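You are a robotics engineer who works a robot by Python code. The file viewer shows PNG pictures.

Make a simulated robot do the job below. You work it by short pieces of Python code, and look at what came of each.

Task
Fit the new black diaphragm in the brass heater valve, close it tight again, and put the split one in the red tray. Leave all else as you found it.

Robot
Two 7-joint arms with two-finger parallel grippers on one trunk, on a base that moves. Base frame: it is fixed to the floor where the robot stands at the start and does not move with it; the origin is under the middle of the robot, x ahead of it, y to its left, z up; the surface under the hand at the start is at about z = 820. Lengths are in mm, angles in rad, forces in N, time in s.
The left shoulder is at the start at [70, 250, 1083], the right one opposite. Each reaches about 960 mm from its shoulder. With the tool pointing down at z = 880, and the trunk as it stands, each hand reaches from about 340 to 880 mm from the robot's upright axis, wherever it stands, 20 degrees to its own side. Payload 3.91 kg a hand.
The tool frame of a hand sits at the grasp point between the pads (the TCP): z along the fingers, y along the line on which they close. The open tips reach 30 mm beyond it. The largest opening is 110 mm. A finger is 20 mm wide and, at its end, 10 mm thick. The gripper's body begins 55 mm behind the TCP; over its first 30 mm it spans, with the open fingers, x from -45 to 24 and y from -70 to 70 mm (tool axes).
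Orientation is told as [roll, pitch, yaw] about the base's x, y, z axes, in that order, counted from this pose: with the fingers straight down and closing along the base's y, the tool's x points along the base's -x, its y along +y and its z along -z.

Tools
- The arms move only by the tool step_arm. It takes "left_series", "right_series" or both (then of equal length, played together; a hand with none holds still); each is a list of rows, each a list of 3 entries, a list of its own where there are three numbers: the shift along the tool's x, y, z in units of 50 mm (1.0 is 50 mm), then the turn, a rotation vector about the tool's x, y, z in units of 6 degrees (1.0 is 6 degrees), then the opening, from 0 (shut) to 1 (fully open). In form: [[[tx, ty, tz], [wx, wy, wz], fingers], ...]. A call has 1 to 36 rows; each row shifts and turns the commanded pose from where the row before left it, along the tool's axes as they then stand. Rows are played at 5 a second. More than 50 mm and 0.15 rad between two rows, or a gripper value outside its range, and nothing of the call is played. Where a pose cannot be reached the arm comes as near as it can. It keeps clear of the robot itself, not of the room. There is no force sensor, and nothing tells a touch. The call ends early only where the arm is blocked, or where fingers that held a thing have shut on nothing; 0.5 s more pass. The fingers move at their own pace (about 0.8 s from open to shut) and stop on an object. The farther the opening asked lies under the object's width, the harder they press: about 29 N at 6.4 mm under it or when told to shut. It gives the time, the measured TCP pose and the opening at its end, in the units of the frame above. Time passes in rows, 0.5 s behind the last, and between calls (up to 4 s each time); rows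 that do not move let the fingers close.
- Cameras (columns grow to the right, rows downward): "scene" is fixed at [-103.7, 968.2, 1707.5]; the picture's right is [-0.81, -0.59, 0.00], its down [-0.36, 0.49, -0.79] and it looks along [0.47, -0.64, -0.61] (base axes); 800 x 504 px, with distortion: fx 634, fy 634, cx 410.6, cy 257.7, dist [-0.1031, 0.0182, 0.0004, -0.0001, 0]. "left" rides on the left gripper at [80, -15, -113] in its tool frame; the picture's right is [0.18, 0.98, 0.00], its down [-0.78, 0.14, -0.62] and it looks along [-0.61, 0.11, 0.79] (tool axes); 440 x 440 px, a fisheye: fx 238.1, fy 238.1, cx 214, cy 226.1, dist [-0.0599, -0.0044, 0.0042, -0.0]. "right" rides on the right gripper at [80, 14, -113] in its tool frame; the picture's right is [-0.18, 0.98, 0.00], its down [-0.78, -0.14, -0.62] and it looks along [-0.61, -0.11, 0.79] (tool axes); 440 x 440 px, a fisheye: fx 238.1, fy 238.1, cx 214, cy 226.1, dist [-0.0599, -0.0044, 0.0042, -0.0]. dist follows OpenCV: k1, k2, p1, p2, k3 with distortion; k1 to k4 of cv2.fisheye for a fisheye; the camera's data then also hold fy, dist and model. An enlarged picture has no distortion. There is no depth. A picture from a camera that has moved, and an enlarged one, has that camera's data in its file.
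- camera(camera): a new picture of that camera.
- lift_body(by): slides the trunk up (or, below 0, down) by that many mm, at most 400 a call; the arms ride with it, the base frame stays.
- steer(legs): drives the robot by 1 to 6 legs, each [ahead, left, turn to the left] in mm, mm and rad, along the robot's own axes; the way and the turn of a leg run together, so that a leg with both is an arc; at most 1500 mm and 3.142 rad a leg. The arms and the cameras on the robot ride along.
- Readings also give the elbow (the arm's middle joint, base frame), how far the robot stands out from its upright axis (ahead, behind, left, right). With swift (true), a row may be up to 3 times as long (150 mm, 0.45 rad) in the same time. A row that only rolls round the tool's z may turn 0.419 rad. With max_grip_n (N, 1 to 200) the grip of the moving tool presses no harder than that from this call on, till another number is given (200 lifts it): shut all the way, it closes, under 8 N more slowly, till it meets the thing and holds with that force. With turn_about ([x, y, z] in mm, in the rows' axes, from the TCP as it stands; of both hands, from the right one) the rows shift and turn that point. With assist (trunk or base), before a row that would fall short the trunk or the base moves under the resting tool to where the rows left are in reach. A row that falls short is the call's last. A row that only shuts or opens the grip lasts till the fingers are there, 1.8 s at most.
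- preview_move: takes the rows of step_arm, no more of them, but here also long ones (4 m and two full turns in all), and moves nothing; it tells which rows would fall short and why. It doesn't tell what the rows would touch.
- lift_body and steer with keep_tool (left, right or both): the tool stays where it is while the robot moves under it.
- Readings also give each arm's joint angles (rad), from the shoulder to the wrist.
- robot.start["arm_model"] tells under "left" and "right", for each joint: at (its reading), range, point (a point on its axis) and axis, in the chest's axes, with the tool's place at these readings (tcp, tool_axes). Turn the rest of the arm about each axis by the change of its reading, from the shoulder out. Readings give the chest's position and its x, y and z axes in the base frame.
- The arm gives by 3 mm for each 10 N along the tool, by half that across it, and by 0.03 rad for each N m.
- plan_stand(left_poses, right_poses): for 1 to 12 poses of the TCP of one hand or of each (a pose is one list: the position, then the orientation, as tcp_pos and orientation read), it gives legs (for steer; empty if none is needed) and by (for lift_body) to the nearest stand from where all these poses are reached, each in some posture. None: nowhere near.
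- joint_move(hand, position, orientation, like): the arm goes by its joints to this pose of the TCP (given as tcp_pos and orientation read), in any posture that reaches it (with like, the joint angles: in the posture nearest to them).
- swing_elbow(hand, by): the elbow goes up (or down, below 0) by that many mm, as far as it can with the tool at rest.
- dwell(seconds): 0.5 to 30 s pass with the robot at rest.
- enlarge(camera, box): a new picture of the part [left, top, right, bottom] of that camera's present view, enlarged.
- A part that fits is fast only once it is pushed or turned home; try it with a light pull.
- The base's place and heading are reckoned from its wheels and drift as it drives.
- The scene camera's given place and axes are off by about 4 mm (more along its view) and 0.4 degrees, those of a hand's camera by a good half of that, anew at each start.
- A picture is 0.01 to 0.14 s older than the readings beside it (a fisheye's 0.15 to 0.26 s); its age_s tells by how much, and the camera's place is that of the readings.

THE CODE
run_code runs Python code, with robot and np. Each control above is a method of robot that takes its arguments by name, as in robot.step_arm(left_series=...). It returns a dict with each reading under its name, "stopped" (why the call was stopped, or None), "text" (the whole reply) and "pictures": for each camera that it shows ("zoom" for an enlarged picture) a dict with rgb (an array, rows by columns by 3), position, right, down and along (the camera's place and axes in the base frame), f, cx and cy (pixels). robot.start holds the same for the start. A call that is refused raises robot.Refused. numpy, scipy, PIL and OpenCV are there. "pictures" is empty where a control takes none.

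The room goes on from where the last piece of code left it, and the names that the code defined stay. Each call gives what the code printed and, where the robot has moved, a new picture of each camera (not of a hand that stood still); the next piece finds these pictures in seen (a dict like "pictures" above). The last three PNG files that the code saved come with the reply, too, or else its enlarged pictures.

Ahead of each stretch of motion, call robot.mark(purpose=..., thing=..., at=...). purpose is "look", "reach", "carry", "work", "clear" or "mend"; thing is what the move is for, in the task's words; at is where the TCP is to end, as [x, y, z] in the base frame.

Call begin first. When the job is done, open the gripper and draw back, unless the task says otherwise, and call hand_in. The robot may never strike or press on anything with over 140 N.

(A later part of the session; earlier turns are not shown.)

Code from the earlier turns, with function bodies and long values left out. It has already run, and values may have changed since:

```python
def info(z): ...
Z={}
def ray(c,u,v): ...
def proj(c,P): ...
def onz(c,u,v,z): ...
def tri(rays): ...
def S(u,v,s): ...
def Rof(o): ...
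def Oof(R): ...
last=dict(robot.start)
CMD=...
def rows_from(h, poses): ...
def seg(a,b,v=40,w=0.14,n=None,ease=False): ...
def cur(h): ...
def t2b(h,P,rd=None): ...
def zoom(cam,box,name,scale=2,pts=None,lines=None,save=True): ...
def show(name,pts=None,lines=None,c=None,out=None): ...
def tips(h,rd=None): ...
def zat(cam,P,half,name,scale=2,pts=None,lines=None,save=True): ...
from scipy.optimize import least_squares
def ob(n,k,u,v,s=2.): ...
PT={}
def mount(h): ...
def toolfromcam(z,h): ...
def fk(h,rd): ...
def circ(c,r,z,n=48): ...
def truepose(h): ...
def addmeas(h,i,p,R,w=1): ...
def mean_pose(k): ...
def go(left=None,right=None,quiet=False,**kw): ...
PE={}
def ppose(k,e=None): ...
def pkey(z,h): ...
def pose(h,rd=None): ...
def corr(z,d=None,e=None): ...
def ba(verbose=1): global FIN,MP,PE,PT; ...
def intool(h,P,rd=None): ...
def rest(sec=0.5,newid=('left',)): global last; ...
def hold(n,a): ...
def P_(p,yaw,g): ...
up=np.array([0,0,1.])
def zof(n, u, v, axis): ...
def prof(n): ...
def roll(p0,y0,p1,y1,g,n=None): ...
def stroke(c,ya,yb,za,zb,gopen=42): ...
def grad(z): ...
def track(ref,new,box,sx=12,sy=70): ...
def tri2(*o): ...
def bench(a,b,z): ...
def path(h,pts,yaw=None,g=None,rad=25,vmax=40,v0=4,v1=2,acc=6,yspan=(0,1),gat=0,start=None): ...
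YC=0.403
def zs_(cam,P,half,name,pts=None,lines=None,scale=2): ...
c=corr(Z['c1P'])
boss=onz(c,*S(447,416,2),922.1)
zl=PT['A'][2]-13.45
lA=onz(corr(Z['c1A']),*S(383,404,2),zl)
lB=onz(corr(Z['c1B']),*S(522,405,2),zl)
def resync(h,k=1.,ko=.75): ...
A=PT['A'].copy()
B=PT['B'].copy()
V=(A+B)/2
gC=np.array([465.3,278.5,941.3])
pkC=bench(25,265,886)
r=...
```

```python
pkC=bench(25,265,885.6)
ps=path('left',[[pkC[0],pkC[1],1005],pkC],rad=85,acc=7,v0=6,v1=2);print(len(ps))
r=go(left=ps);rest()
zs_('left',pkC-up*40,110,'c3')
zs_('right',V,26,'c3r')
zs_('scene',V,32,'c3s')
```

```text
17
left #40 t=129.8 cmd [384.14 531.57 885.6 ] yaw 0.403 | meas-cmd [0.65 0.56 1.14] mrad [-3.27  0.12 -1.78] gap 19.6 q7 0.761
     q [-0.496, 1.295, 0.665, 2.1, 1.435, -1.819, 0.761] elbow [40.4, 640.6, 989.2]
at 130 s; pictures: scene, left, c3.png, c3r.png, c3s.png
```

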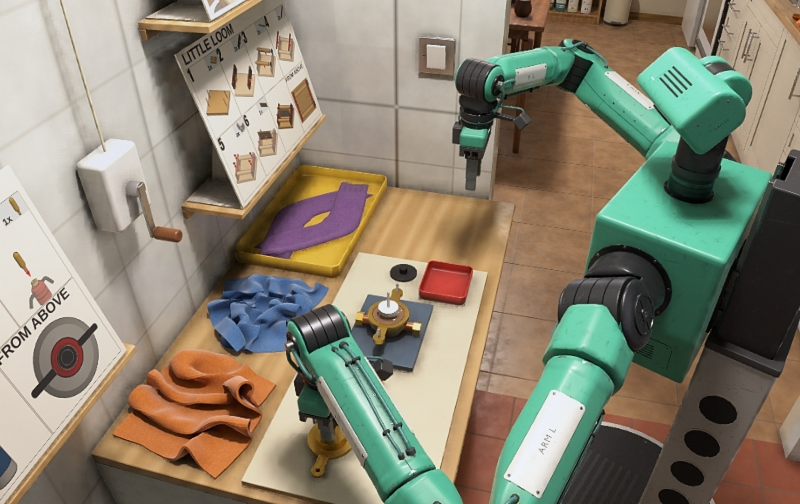

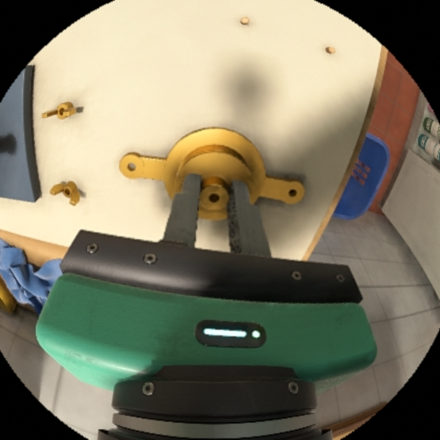

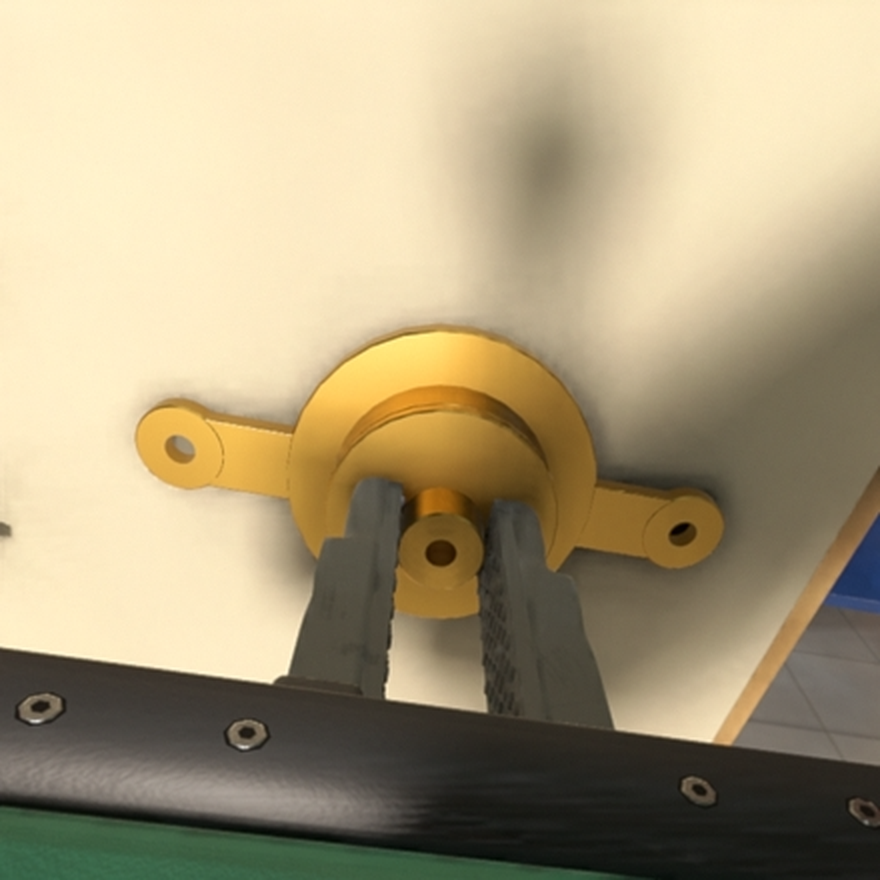

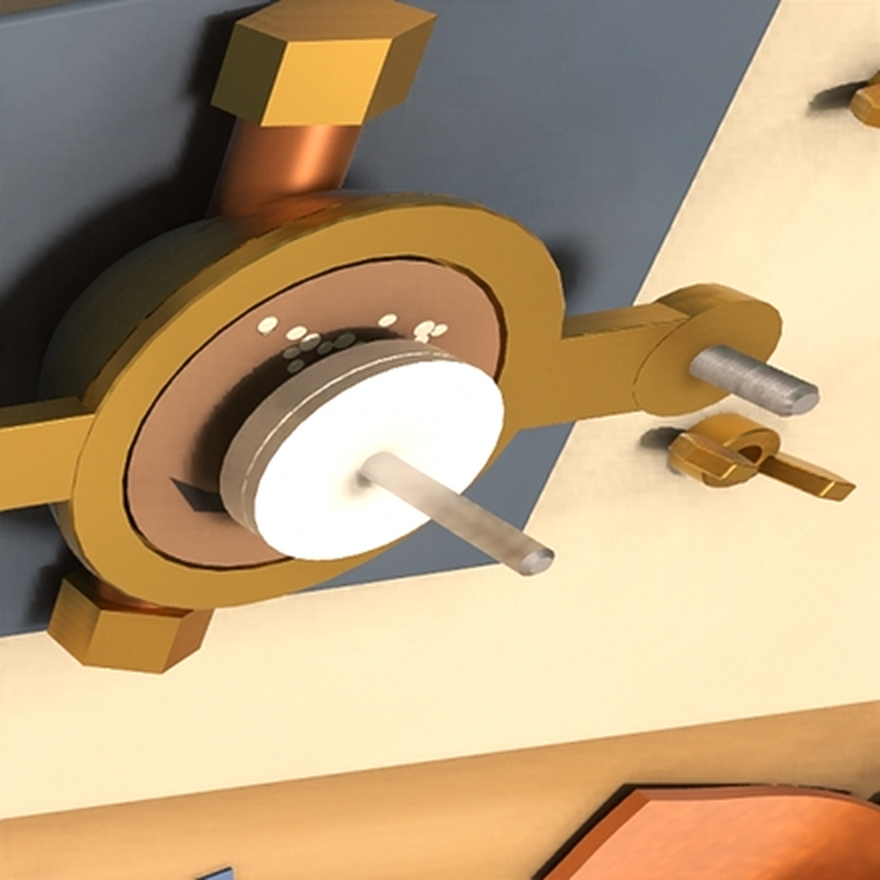

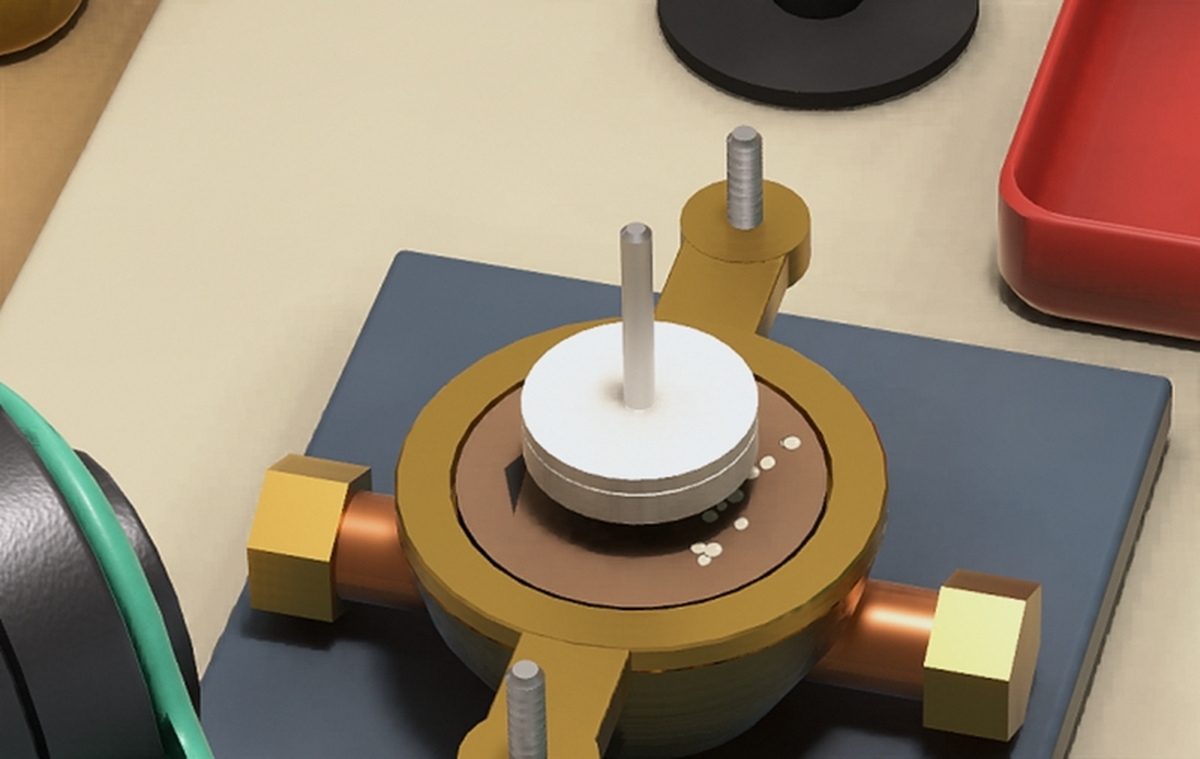

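```python
print('plate top',zof('c3s',639,400,V),'dia top',zof('c3s',642,480,V),'pin',tri2(('c3s',636,230),('c3r',538,565)),tri2(('c3s',526,668),('c3r',804,405)))
r=go(left=[P_(pkC,YC,36)],quiet=True)
gP=np.array([V[0],V[1],941.])
robot.mark(purpose='reach',thing='push plate and pin of the heater valve',at=gP.tolist())
ps=path('left',[[pkC[0],pkC[1],985],[gP[0],gP[1],985],gP],rad=[70,14],acc=7);print(len(ps))
r=go(left=ps);rest()
zs_('left',V+up*10,100,'p1',[PT[k] for k in ('A','B','pin')])
zs_('right',t2b('right',[0,0,30])[0],62,'rf',tips('right'))
zs_('scene',pkC-up*45,45,'p1s')
```

```text
plate top 902.9887521860461 dia top 885.6294165158611 pin (array([465.32, 277.8 , 938.63]), [0.06, 0.06]) (array([439.32, 338.33, 905.05]), [0.1, 0.1])
left #42 t=130.9 cmd [384.14 531.57 885.6 ] yaw 0.403 | meas-cmd [-0.06  0.41 -0.67] mrad [-4.24  0.53 -2.51] gap 35.7 q7 0.761
18
left #43 t=135.0 cmd [464.99 277.97 941.  ] yaw 0.403 | meas-cmd [-0.16 -1.03  0.28] mrad [-4.35  0.47 -1.44] gap 35.7 q7 1.398
     q [-0.761, 2.222, 0.742, 2.171, 1.892, -1.215, 1.398] elbow [255.7, 561.5, 1256.7]
at 135 s; pictures: scene, left, p1.png, rf.png, p1s.png
```

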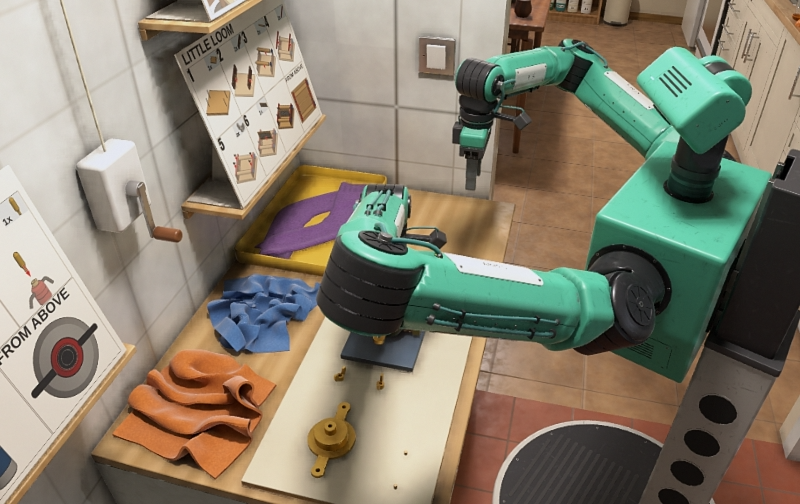

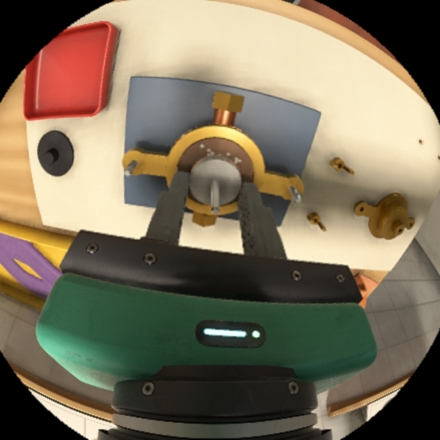

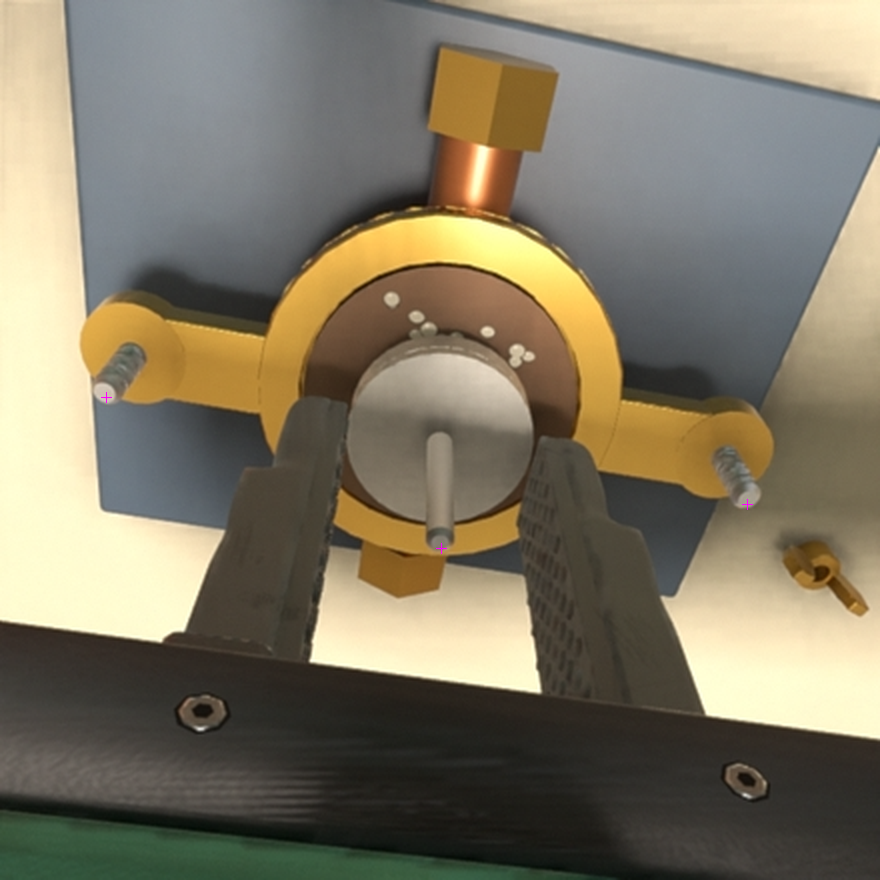

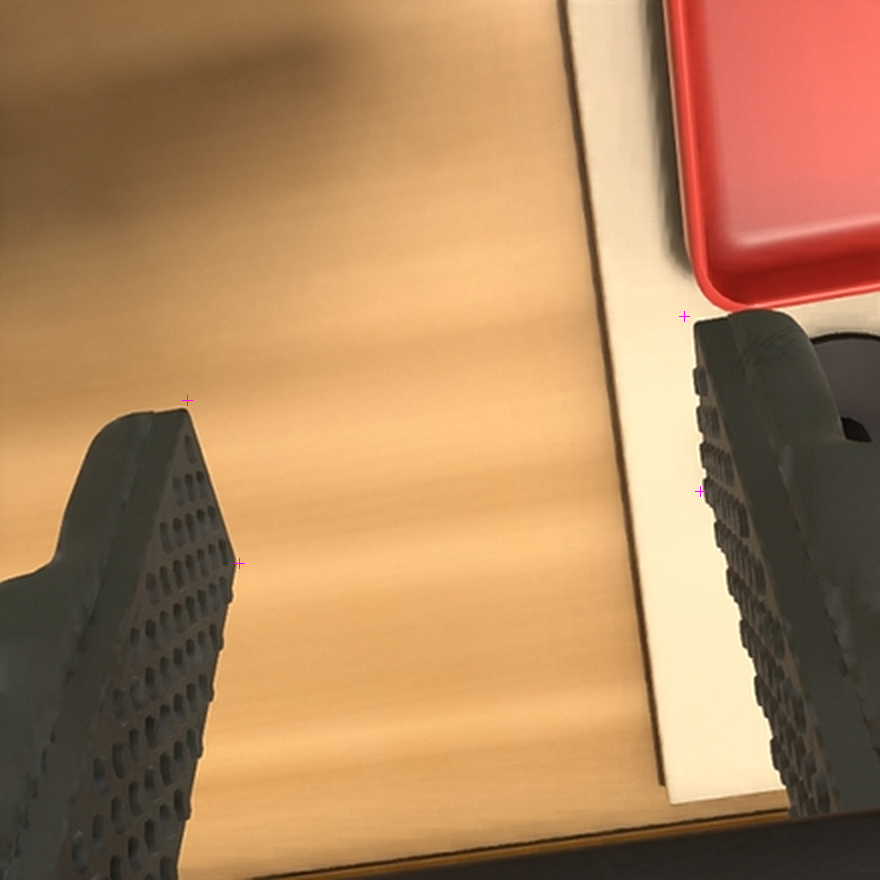

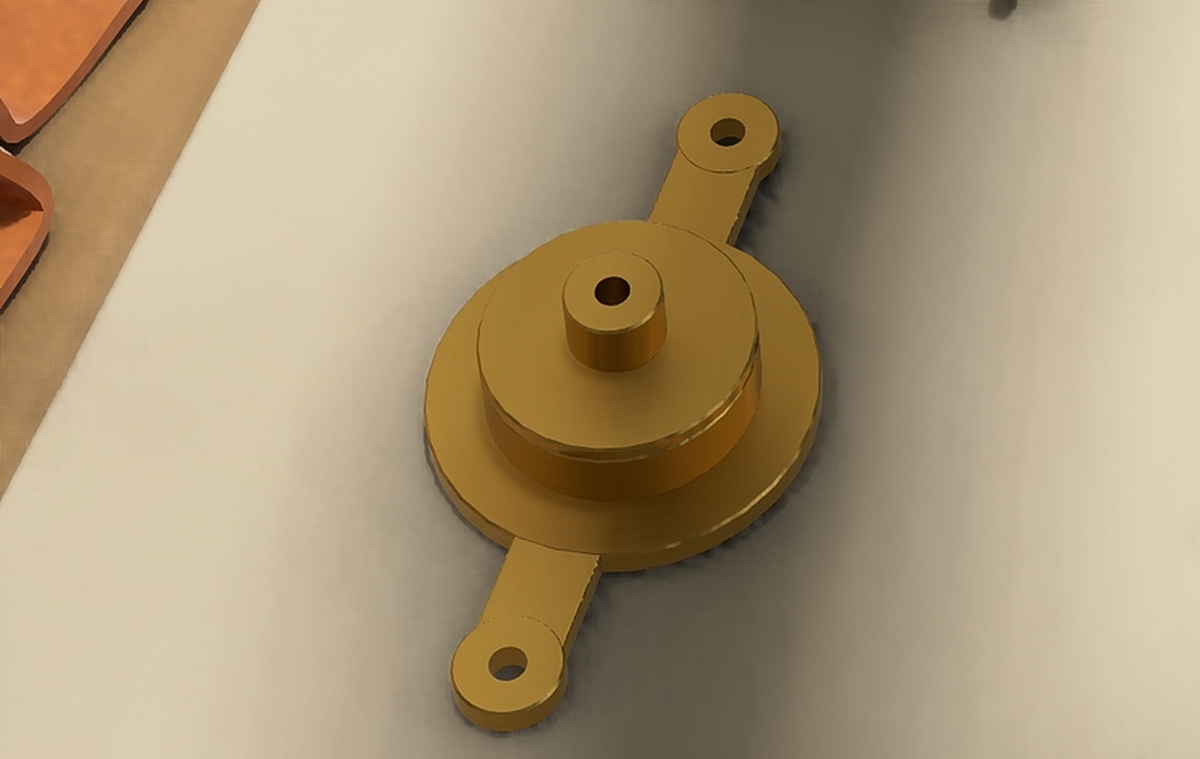

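```python
def locate(h,obs,sp=.5,so=1.2):
    k=(h,last['pid'][h])
    def res(e):
        e7=np.r_[e,0];r=[]
        for n,X,u,v,s in obs:
            X=PT[X] if isinstance(X,str) else X
            r+=list((((proj(corr(Z[n],None,e7),X)[0]+.5)*Z[n]['s']-.5)-[u,v])/s)
        return np.r_[r,e[:3]/sp,e[3:]/so]
    s=least_squares(res,np.zeros(6));PE[k]=np.r_[s.x,0];p,R=pose(h)
    print('located',p,'ori mrad',Oof(R)*1000,'corr',s.x,'res',s.fun[:-6]);return p
ob('rf',('right',1,-1),188,407,3);ob('rf',('right',-1,-1),237,563,4);ob('rf',('right',1,1),693,321,3)
ob('p1','A',747,498,1.5);ob('p1','B',106,392,1.5);ob('p1','pin',440,542,1.5);ob('p1','c3',101,511,3);ob('p1','c4',675,597,3)
ba(0);print(pose('left')[0],intool('left',PT['pin']))
for yaw in [0.4,0.8]:
    ps=path('right',[[V[0],V[1],985],[V[0],V[1],917]],yaw=yaw,g=40,rad=40)
    print(len(ps),robot.preview_move(right_series=rows_from('right',ps))['text'])
    ps=path('right',[[V[0]-5,V[1]+15,985],[V[0]-5,V[1]+15,910]],yaw=yaw,g=40,rad=40)
    print(len(ps),robot.preview_move(right_series=rows_from('right',ps))['text'])
```

```text
cost 25.0 fin [-0.16  0.08]
left [-0.55  2.02 -1.34  2.96  1.13 -2.75] +- [0.23 0.4  0.48 1.55 1.27 1.18]
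right [-0.49  1.54  3.74 -2.   -0.09  0.9 ] +- [0.39 0.49 0.98 1.94 1.95 1.25]
scene [ -1.22   0.61  -3.98   2.05  -5.15 -11.44] +- [2.66 2.44 2.38 1.98 2.16 1.64]
A [438.98 338.6  904.91] +- [0.19 0.22 0.57]
B [490.81 217.1  904.92] +- [0.21 0.21 0.57]
bc [412.78  -6.79 830.51] +- [0.81 1.31 2.25]
knob [556.47 111.54 850.46] +- [0.68 0.78 1.29]
peg1 [269.16 479.82 838.38] +- [0.45 0.62 1.32]
peg2 [243.72 539.63 838.13] +- [0.51 0.58 1.29]
pin [464.9  277.92 938.84] +- [0.18 0.17 0.57]
[('b1', ('left', -1, 1), [0.3, -1.5])]
[465.42 277.53 941.61] [0.32 0.57 2.77]
18 right hand would fall short: row 9, 10, 11, 12, 13, 14, 16 (row 9: the arm would meet the other arm; short by 29.0 mm and 0.0 rad; no clear posture reaches the last pose from here; it does with the base 0.0 mm ahead and 100.0 to the left; with assist the robot looks for a place from which the rows are in reach)
19 right hand would fall short: row 9, 10, 11, 12, 13, 14, 15, 16 (row 9: the arm would meet the other arm; short by 31.0 mm and 0.0 rad; no clear posture reaches the last pose from here; it does with the base 71.0 mm ahead and 71.0 to the left and the trunk moved by -150.0; with assist the robot looks for a place from which the rows are in reach)
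18 right hand would fall short: row 9, 10, 11, 12, 13, 14 (row 9: the arm would meet the other arm; short by 28.0 mm and 0.035 rad; no clear posture reaches the last pose from here; it does with the base 0.0 mm ahead and 100.0 to the left; with assist the robot looks for a place from which the rows are in reach)
19 right hand would fall short: row 9, 10, 11, 12, 13, 14 (row 9: the arm would meet the other arm; short by 27.0 mm and 0.035 rad; no clear posture reaches the last pose from here; it does with the base 71.0 mm ahead and 71.0 to the left and the trunk moved by -150.0; with assist the robot looks for a place from which the rows are in reach)
at 135 s; pictures: scene
```

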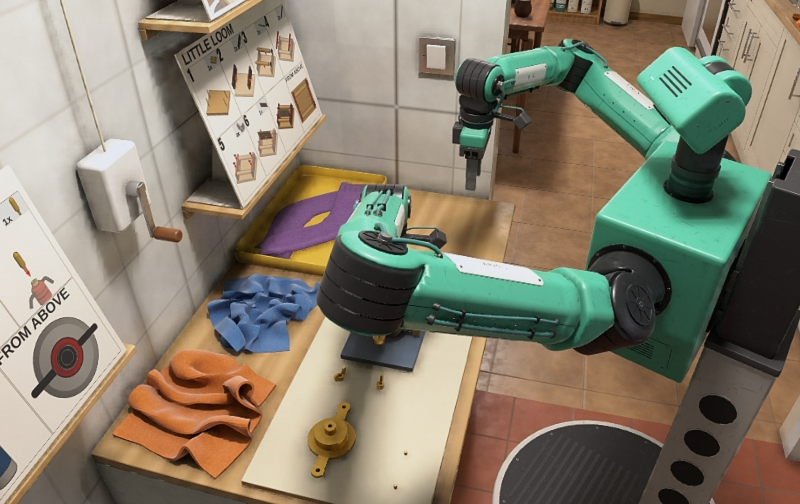

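```python
A=PT['A'].copy();B=PT['B'].copy();V=(A+B)/2
resync('left',ko=.8)
gP=np.array([V[0],V[1],941.])
r=go(left=[P_(gP,YC,20),P_(gP,YC,0)],quiet=True)
zs_('left',V+up*10,100,'p2',[PT[k] for k in ('A','B','pin')])
wP=bench(35,260,965)
robot.mark(purpose='carry',thing='push plate and pin of the heater valve',at=wP.tolist())
if 2<r['left_finger_gap']<6:
    r=go(left=path('left',[[V[0],V[1],985],wP],rad=22,acc=6,v0=3,v1=5));rest()
zs_('left',wP-up*30,60,'p3')
zs_('scene',V,32,'p3s')
zat('right',V,26,'p3r',save=False)
for yaw in [0.4,0.8]:
    ps=path('right',[[V[0],V[1],985],[V[0],V[1],917]],yaw=yaw,g=40,rad=40)
    print(len(ps),robot.preview_move(right_series=rows_from('right',ps))['text'])
    ps=path('right',[[V[0]-5,V[1]+15,985],[V[0]-5,V[1]+15,910]],yaw=yaw,g=40,rad=40)
    print(len(ps),robot.preview_move(right_series=rows_from('right',ps))['text'])
```

```text
left #45 t=136.1 cmd [464.89 277.85 941.  ] yaw 0.403 | meas-cmd [-1.02  1.19 -0.14] mrad [ 1.03 -4.04 -1.46] gap 3.6 q7 1.401
left #46 t=139.8 cmd [395.2  530.77 965.  ] yaw 0.403 | meas-cmd [-1.8  -0.48 -0.04] mrad [ 2.05  0.38 -1.08] gap 3.6 q7 0.806
     q [-0.419, 1.408, 0.745, 2.063, 1.587, -1.923, 0.806] elbow [63.5, 646.8, 1028.1]
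18 every row is in reach
19 every row is in reach
18 every row is in reach
19 every row is in reach
at 140 s; pictures: scene, left, p2.png, p3.png, p3s.png
```

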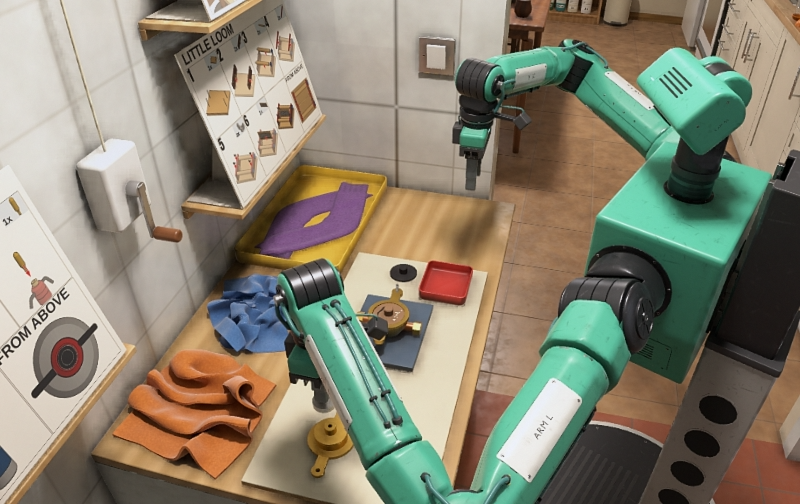

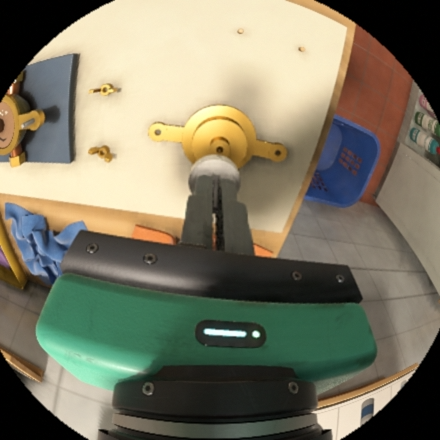

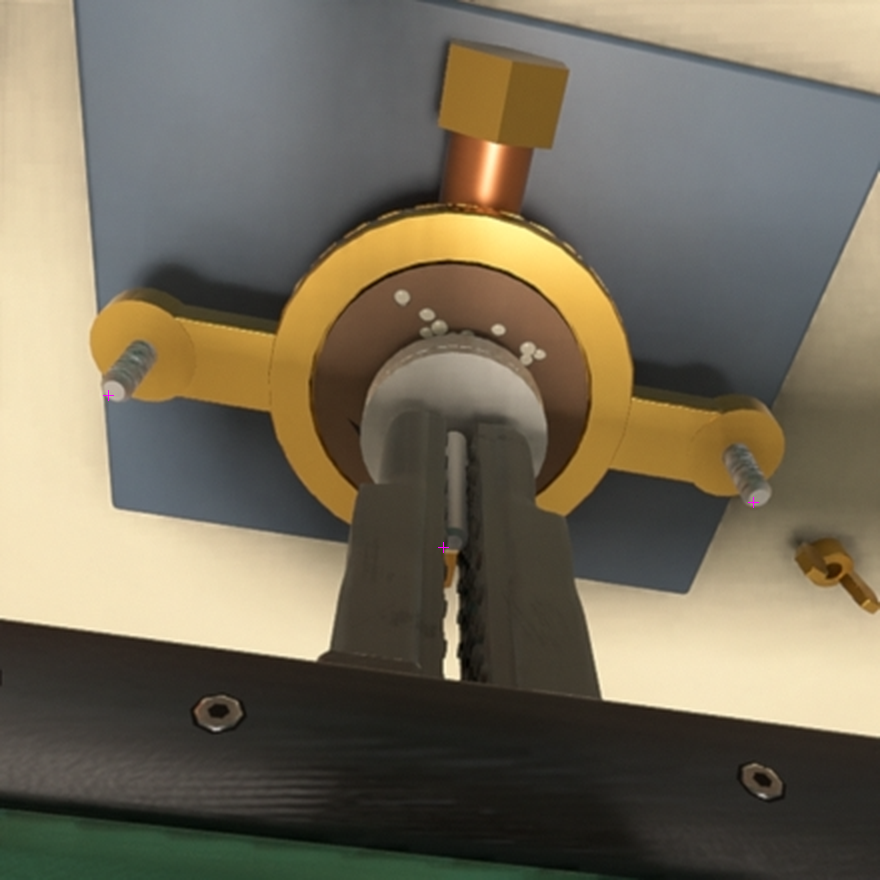

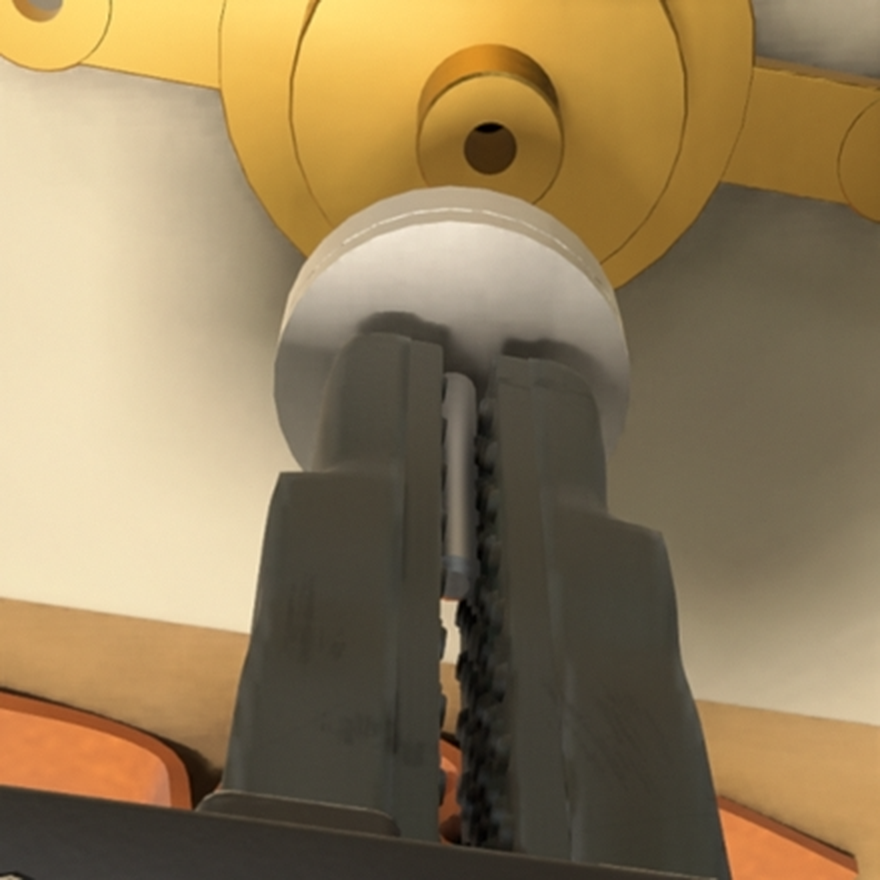

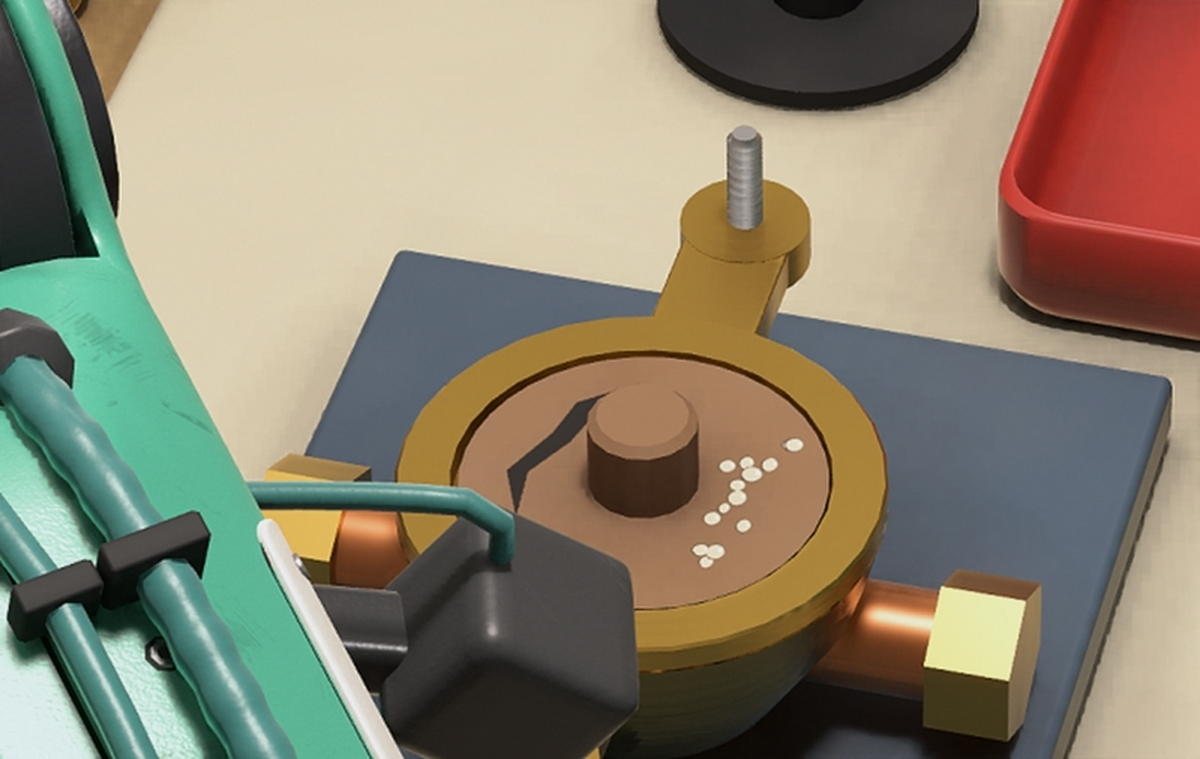

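```python
zk=zof('p3s',643,415,V);print('old knob top',zk,onz(corr(Z['p3s']),*S(643,415,1.5),900.4))
resync('right',ko=1)
gD=np.array([V[0],V[1],920.]);YD=0.403
robot.mark(purpose='reach',thing='split diaphragm',at=gD.tolist())
ps=path('right',[[V[0],V[1],985],gD],yaw=YD,g=40,rad=40,acc=7)
r=go(right=ps);rest(newid=('right',))
zs_('right',V-up*5,112,'d1',[PT[k] for k in ('A','B')])
zs_('scene',V,32,'d1s',tips('right'))
zs_('left',V,24,'d1l',np.vstack([[A,B],tips('right')]))
```

```text
old knob top 899.6152939431403 [464.07 278.31 900.4 ]
right #2 t=144.1 cmd [464.89 277.85 920.  ] yaw 0.403 | meas-cmd [0.07 0.09 0.2 ] mrad [ 2.49 -1.76 -0.46] gap 40.2 q7 -1.981
     q [1.684, -0.344, -1.614, 1.222, -1.447, 1.525, -1.981] elbow [437.0, -94.8, 1125.5]
at 145 s; pictures: scene, right, d1.png, d1s.png, d1l.png
```

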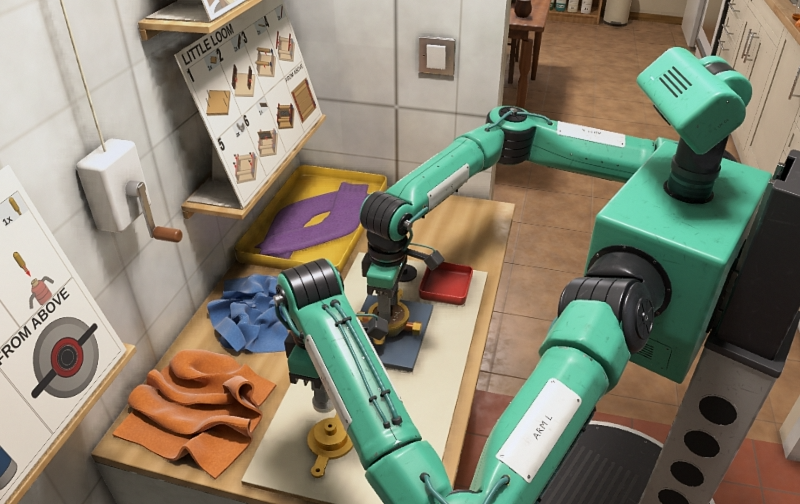

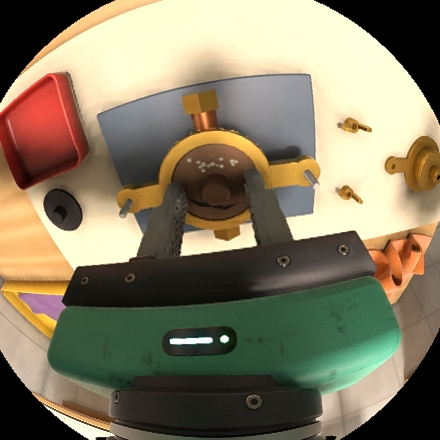

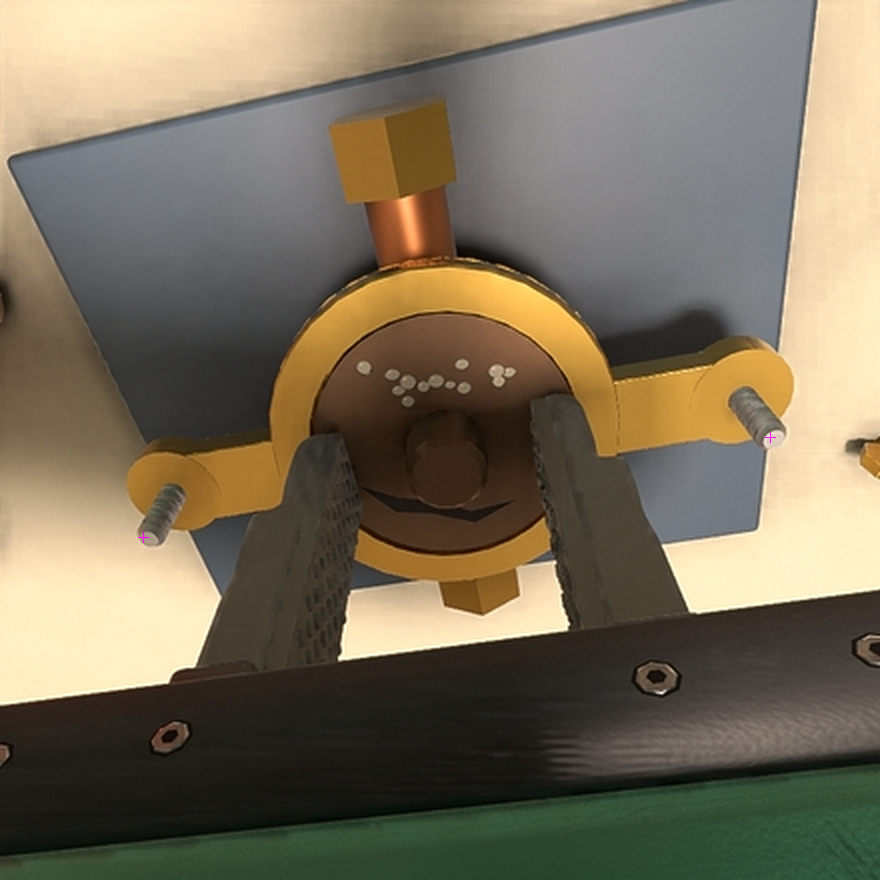

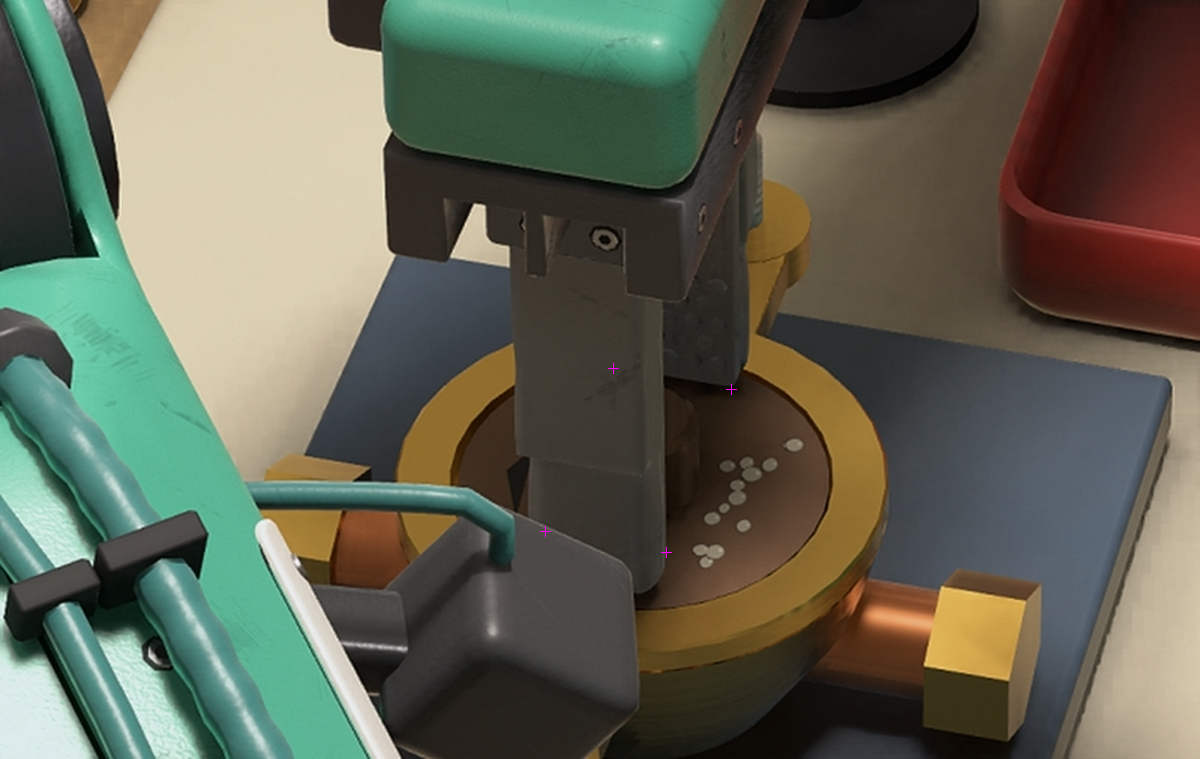

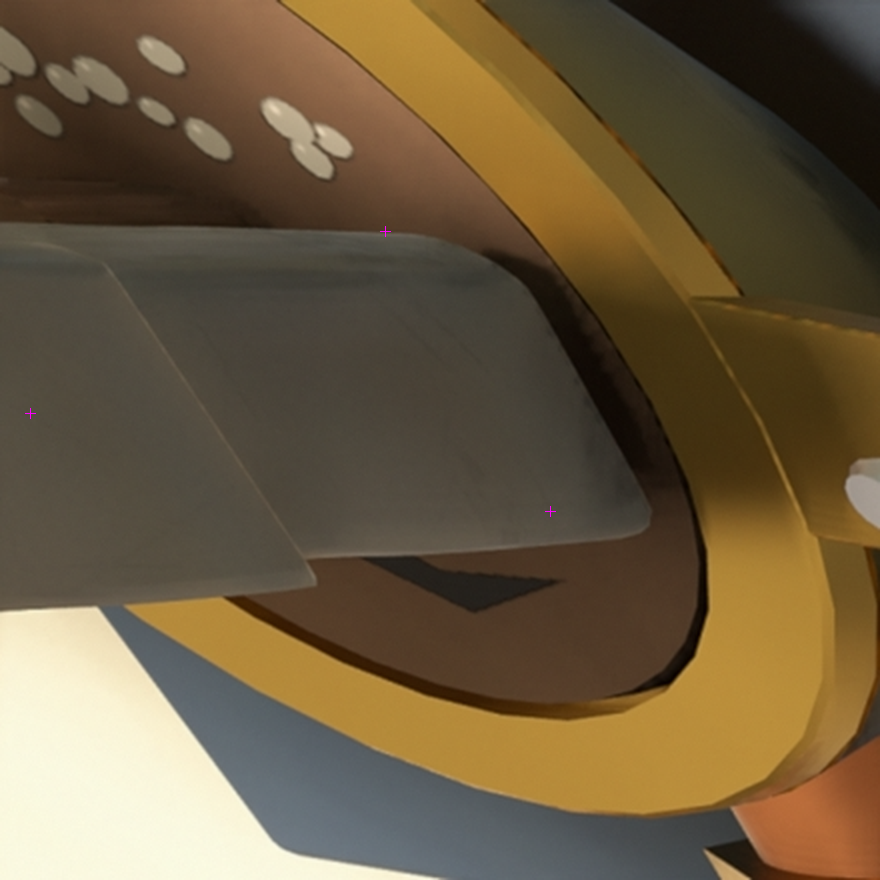

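```python
ob('d1','A',774,438,1.5);ob('d1','B',150,539,1.5);ob('d1','c2',7,159,3);ob('d1','c4',758,530,3);ob('d1',('right',1,-1),342,432,3);ob('d1',('right',1,1),529,397,3)
ob('d1s',('right',1,-1),735,386,2);ob('p3s','B',744,133,1.5);ob('c3s','A',526,668,1.5)
ba(0);A=PT['A'].copy();B=PT['B'].copy();V=(A+B)/2
kn=tri2(('d1',448,473),('p3s',643,415));print(kn,pose('right')[0],intool('right',kn[0]))
T=[onz(corr(Z['r2']),*S(*p,2),853) for p in [(480,105),(655,460),(368,672),(172,385)]];print(np.array(T),np.mean(T,0))
print(tri2(('r2',487,106),('s0',597,187)),tri2(('r2',170,385),('s0',625,81)))
```

```text
cost 29.6 fin [-0.15  0.09]
left [-0.56  2.03 -1.32  3.02  1.28 -3.09] +- [0.22 0.4  0.48 1.52 1.25 1.16]
right [-0.48  1.63  3.28 -2.1  -0.76  1.08] +- [0.29 0.46 0.65 1.83 1.31 1.14]
scene [ -1.52   0.58  -4.1    1.97  -4.95 -11.67] +- [2.57 2.36 2.33 1.89 2.07 1.59]
A [438.97 338.64 905.01] +- [0.18 0.2  0.56]
B [490.87 217.27 905.  ] +- [0.2  0.2  0.56]
bc [412.66  -6.93 830.43] +- [0.79 1.25 2.22]
knob [556.69 111.45 850.17] +- [0.66 0.73 1.23]
peg1 [269.14 479.85 838.27] +- [0.44 0.61 1.27]
peg2 [243.69 539.68 838.04] +- [0.49 0.57 1.24]
pin [464.93 278.02 938.9 ] +- [0.17 0.17 0.56]
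[]
(array([463.83, 278.25, 900.06]), [0.36, 0.36]) [464.99 277.44 920.06] [ 0.81  1.17 20.  ]
[[393.35 119.06 853.  ]
 [476.87 157.74 853.  ]
 [518.76  65.88 853.  ]
 [434.84  27.59 853.  ]] [455.95  92.57 853.  ]
(array([393.08, 119.93, 856.19]), [1.12, 1.12]) (array([433.67,  26.75, 854.89]), [1.17, 1.17])
at 145 s; pictures: none, as the robot has not moved
```

```python
resync('right',ko=.5)
gD=np.array([464.1,278.2,919.])
r=go(right=[P_(gD,YD,40),P_(gD,YD,0)],quiet=True)
tD=np.array([456,92.5,871.8])
robot.mark(purpose='carry',thing='split diaphragm',at=tD.tolist())
if 14<r['right_finger_gap']<20:
    r=go(right=path('right',[[V[0],V[1],925],[V[0],V[1],968],[tD[0],tD[1],960],tD],rad=[3,24,45],acc=6,v0=3,v1=2));rest(newid=('right',))
zs_('right',tD-up*35,112,'d2')
zs_('scene',tD-up*35,36,'d2s')
zs_('scene',V,32,'d2v')
```

```text
right #4 t=145.2 cmd [464.1 278.2 919. ] yaw 0.403 | meas-cmd [0.51 0.09 0.24] mrad [-0.65 -1.26 -0.39] gap 16.4 q7 -1.984
right #5 t=148.8 cmd [456.   92.5 871.8] yaw 0.403 | meas-cmd [ 0.36 -0.65  1.36] mrad [ 0.17 -2.6  -0.18] gap 16.4 q7 -1.874
     q [1.628, 0.122, -1.676, 1.794, -1.541, 1.459, -1.874] elbow [467.8, -277.1, 1104.7]
at 149 s; pictures: scene, right, d2.png, d2s.png, d2v.png
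```

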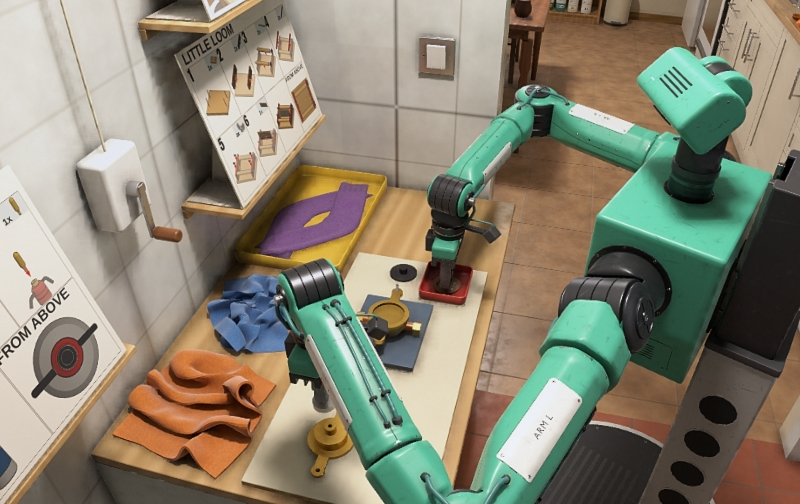

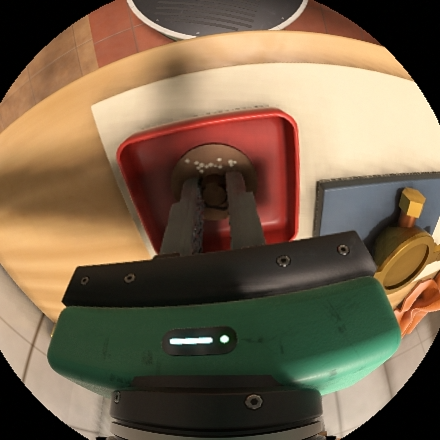

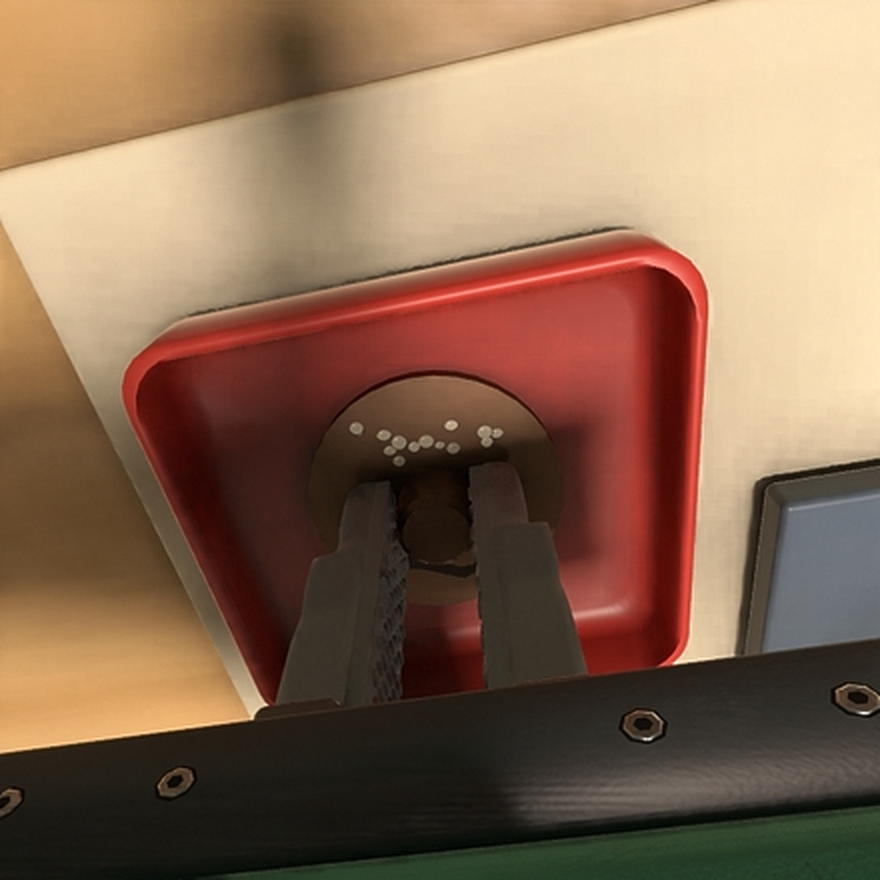

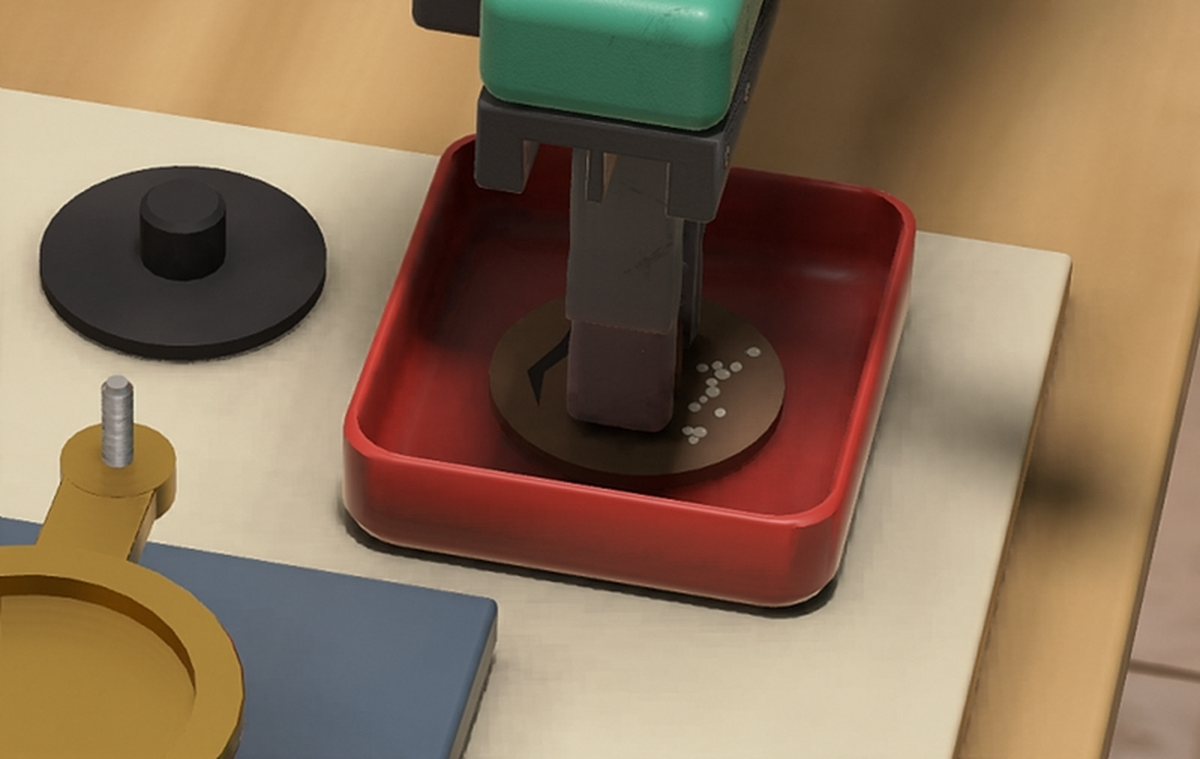

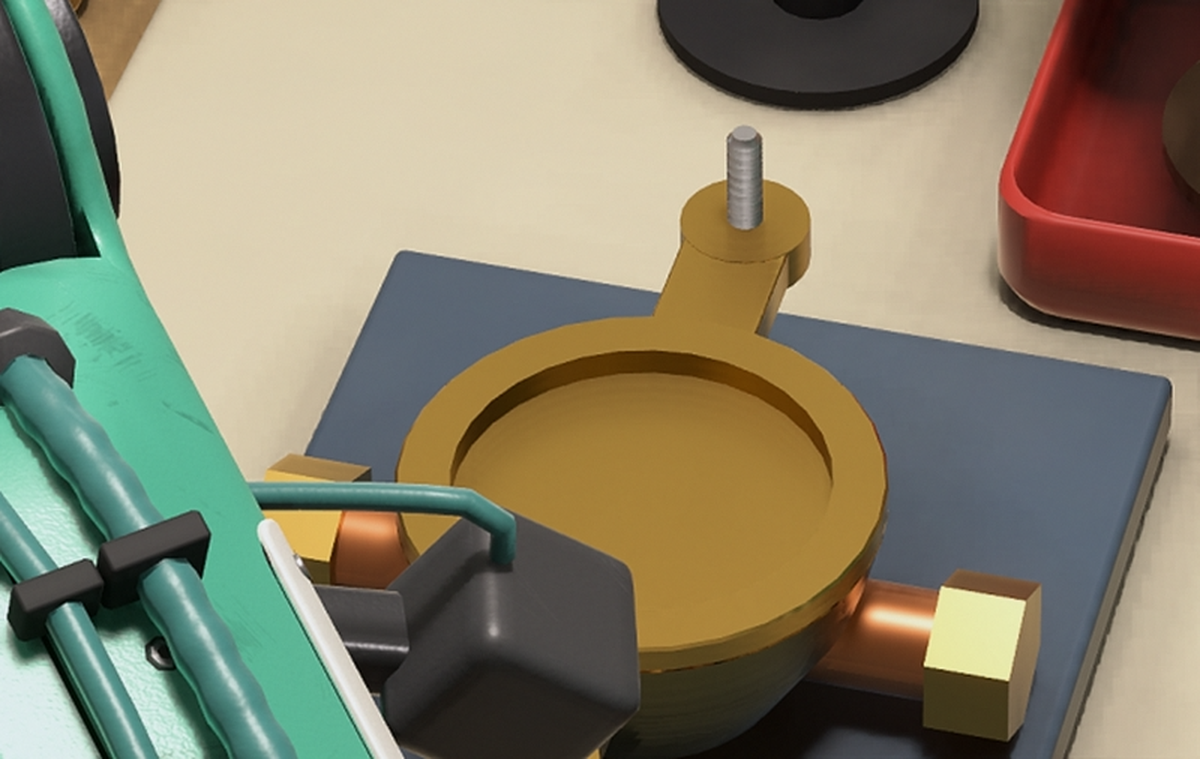

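```python
r=go(right=[P_(tD,YD,40)],quiet=True)
gN=PT['knob']+up*19
robot.mark(purpose='reach',thing='new black diaphragm',at=gN.tolist())
r=go(right=path('right',[[tD[0],tD[1],908],[gN[0],gN[1],908],gN],rad=20,acc=7));rest(newid=('right',))
zs_('right',PT['knob']-up*10,62,'n1',[PT['knob']],[circ(PT['knob'],30,835)])
zs_('scene',(tD+gN)/2-up*35,36,'n1s',tips('right'))
```

```text
right #7 t=149.9 cmd [456.   92.5 871.8] yaw 0.403 | meas-cmd [ 1.03  0.3  -0.37] mrad [-1.49 -1.03 -1.43] gap 39.6 q7 -1.874
right #8 t=152.5 cmd [556.69 111.45 869.17] yaw 0.403 | meas-cmd [ 0.56 -0.39  1.04] mrad [-0.02 -0.8  -1.49] gap 39.5 q7 -2.145
     q [1.602, 0.054, -1.667, 1.454, -1.531, 1.478, -2.145] elbow [471.2, -252.4, 1091.9]
at 153 s; pictures: scene, right, n1.png, n1s.png
```

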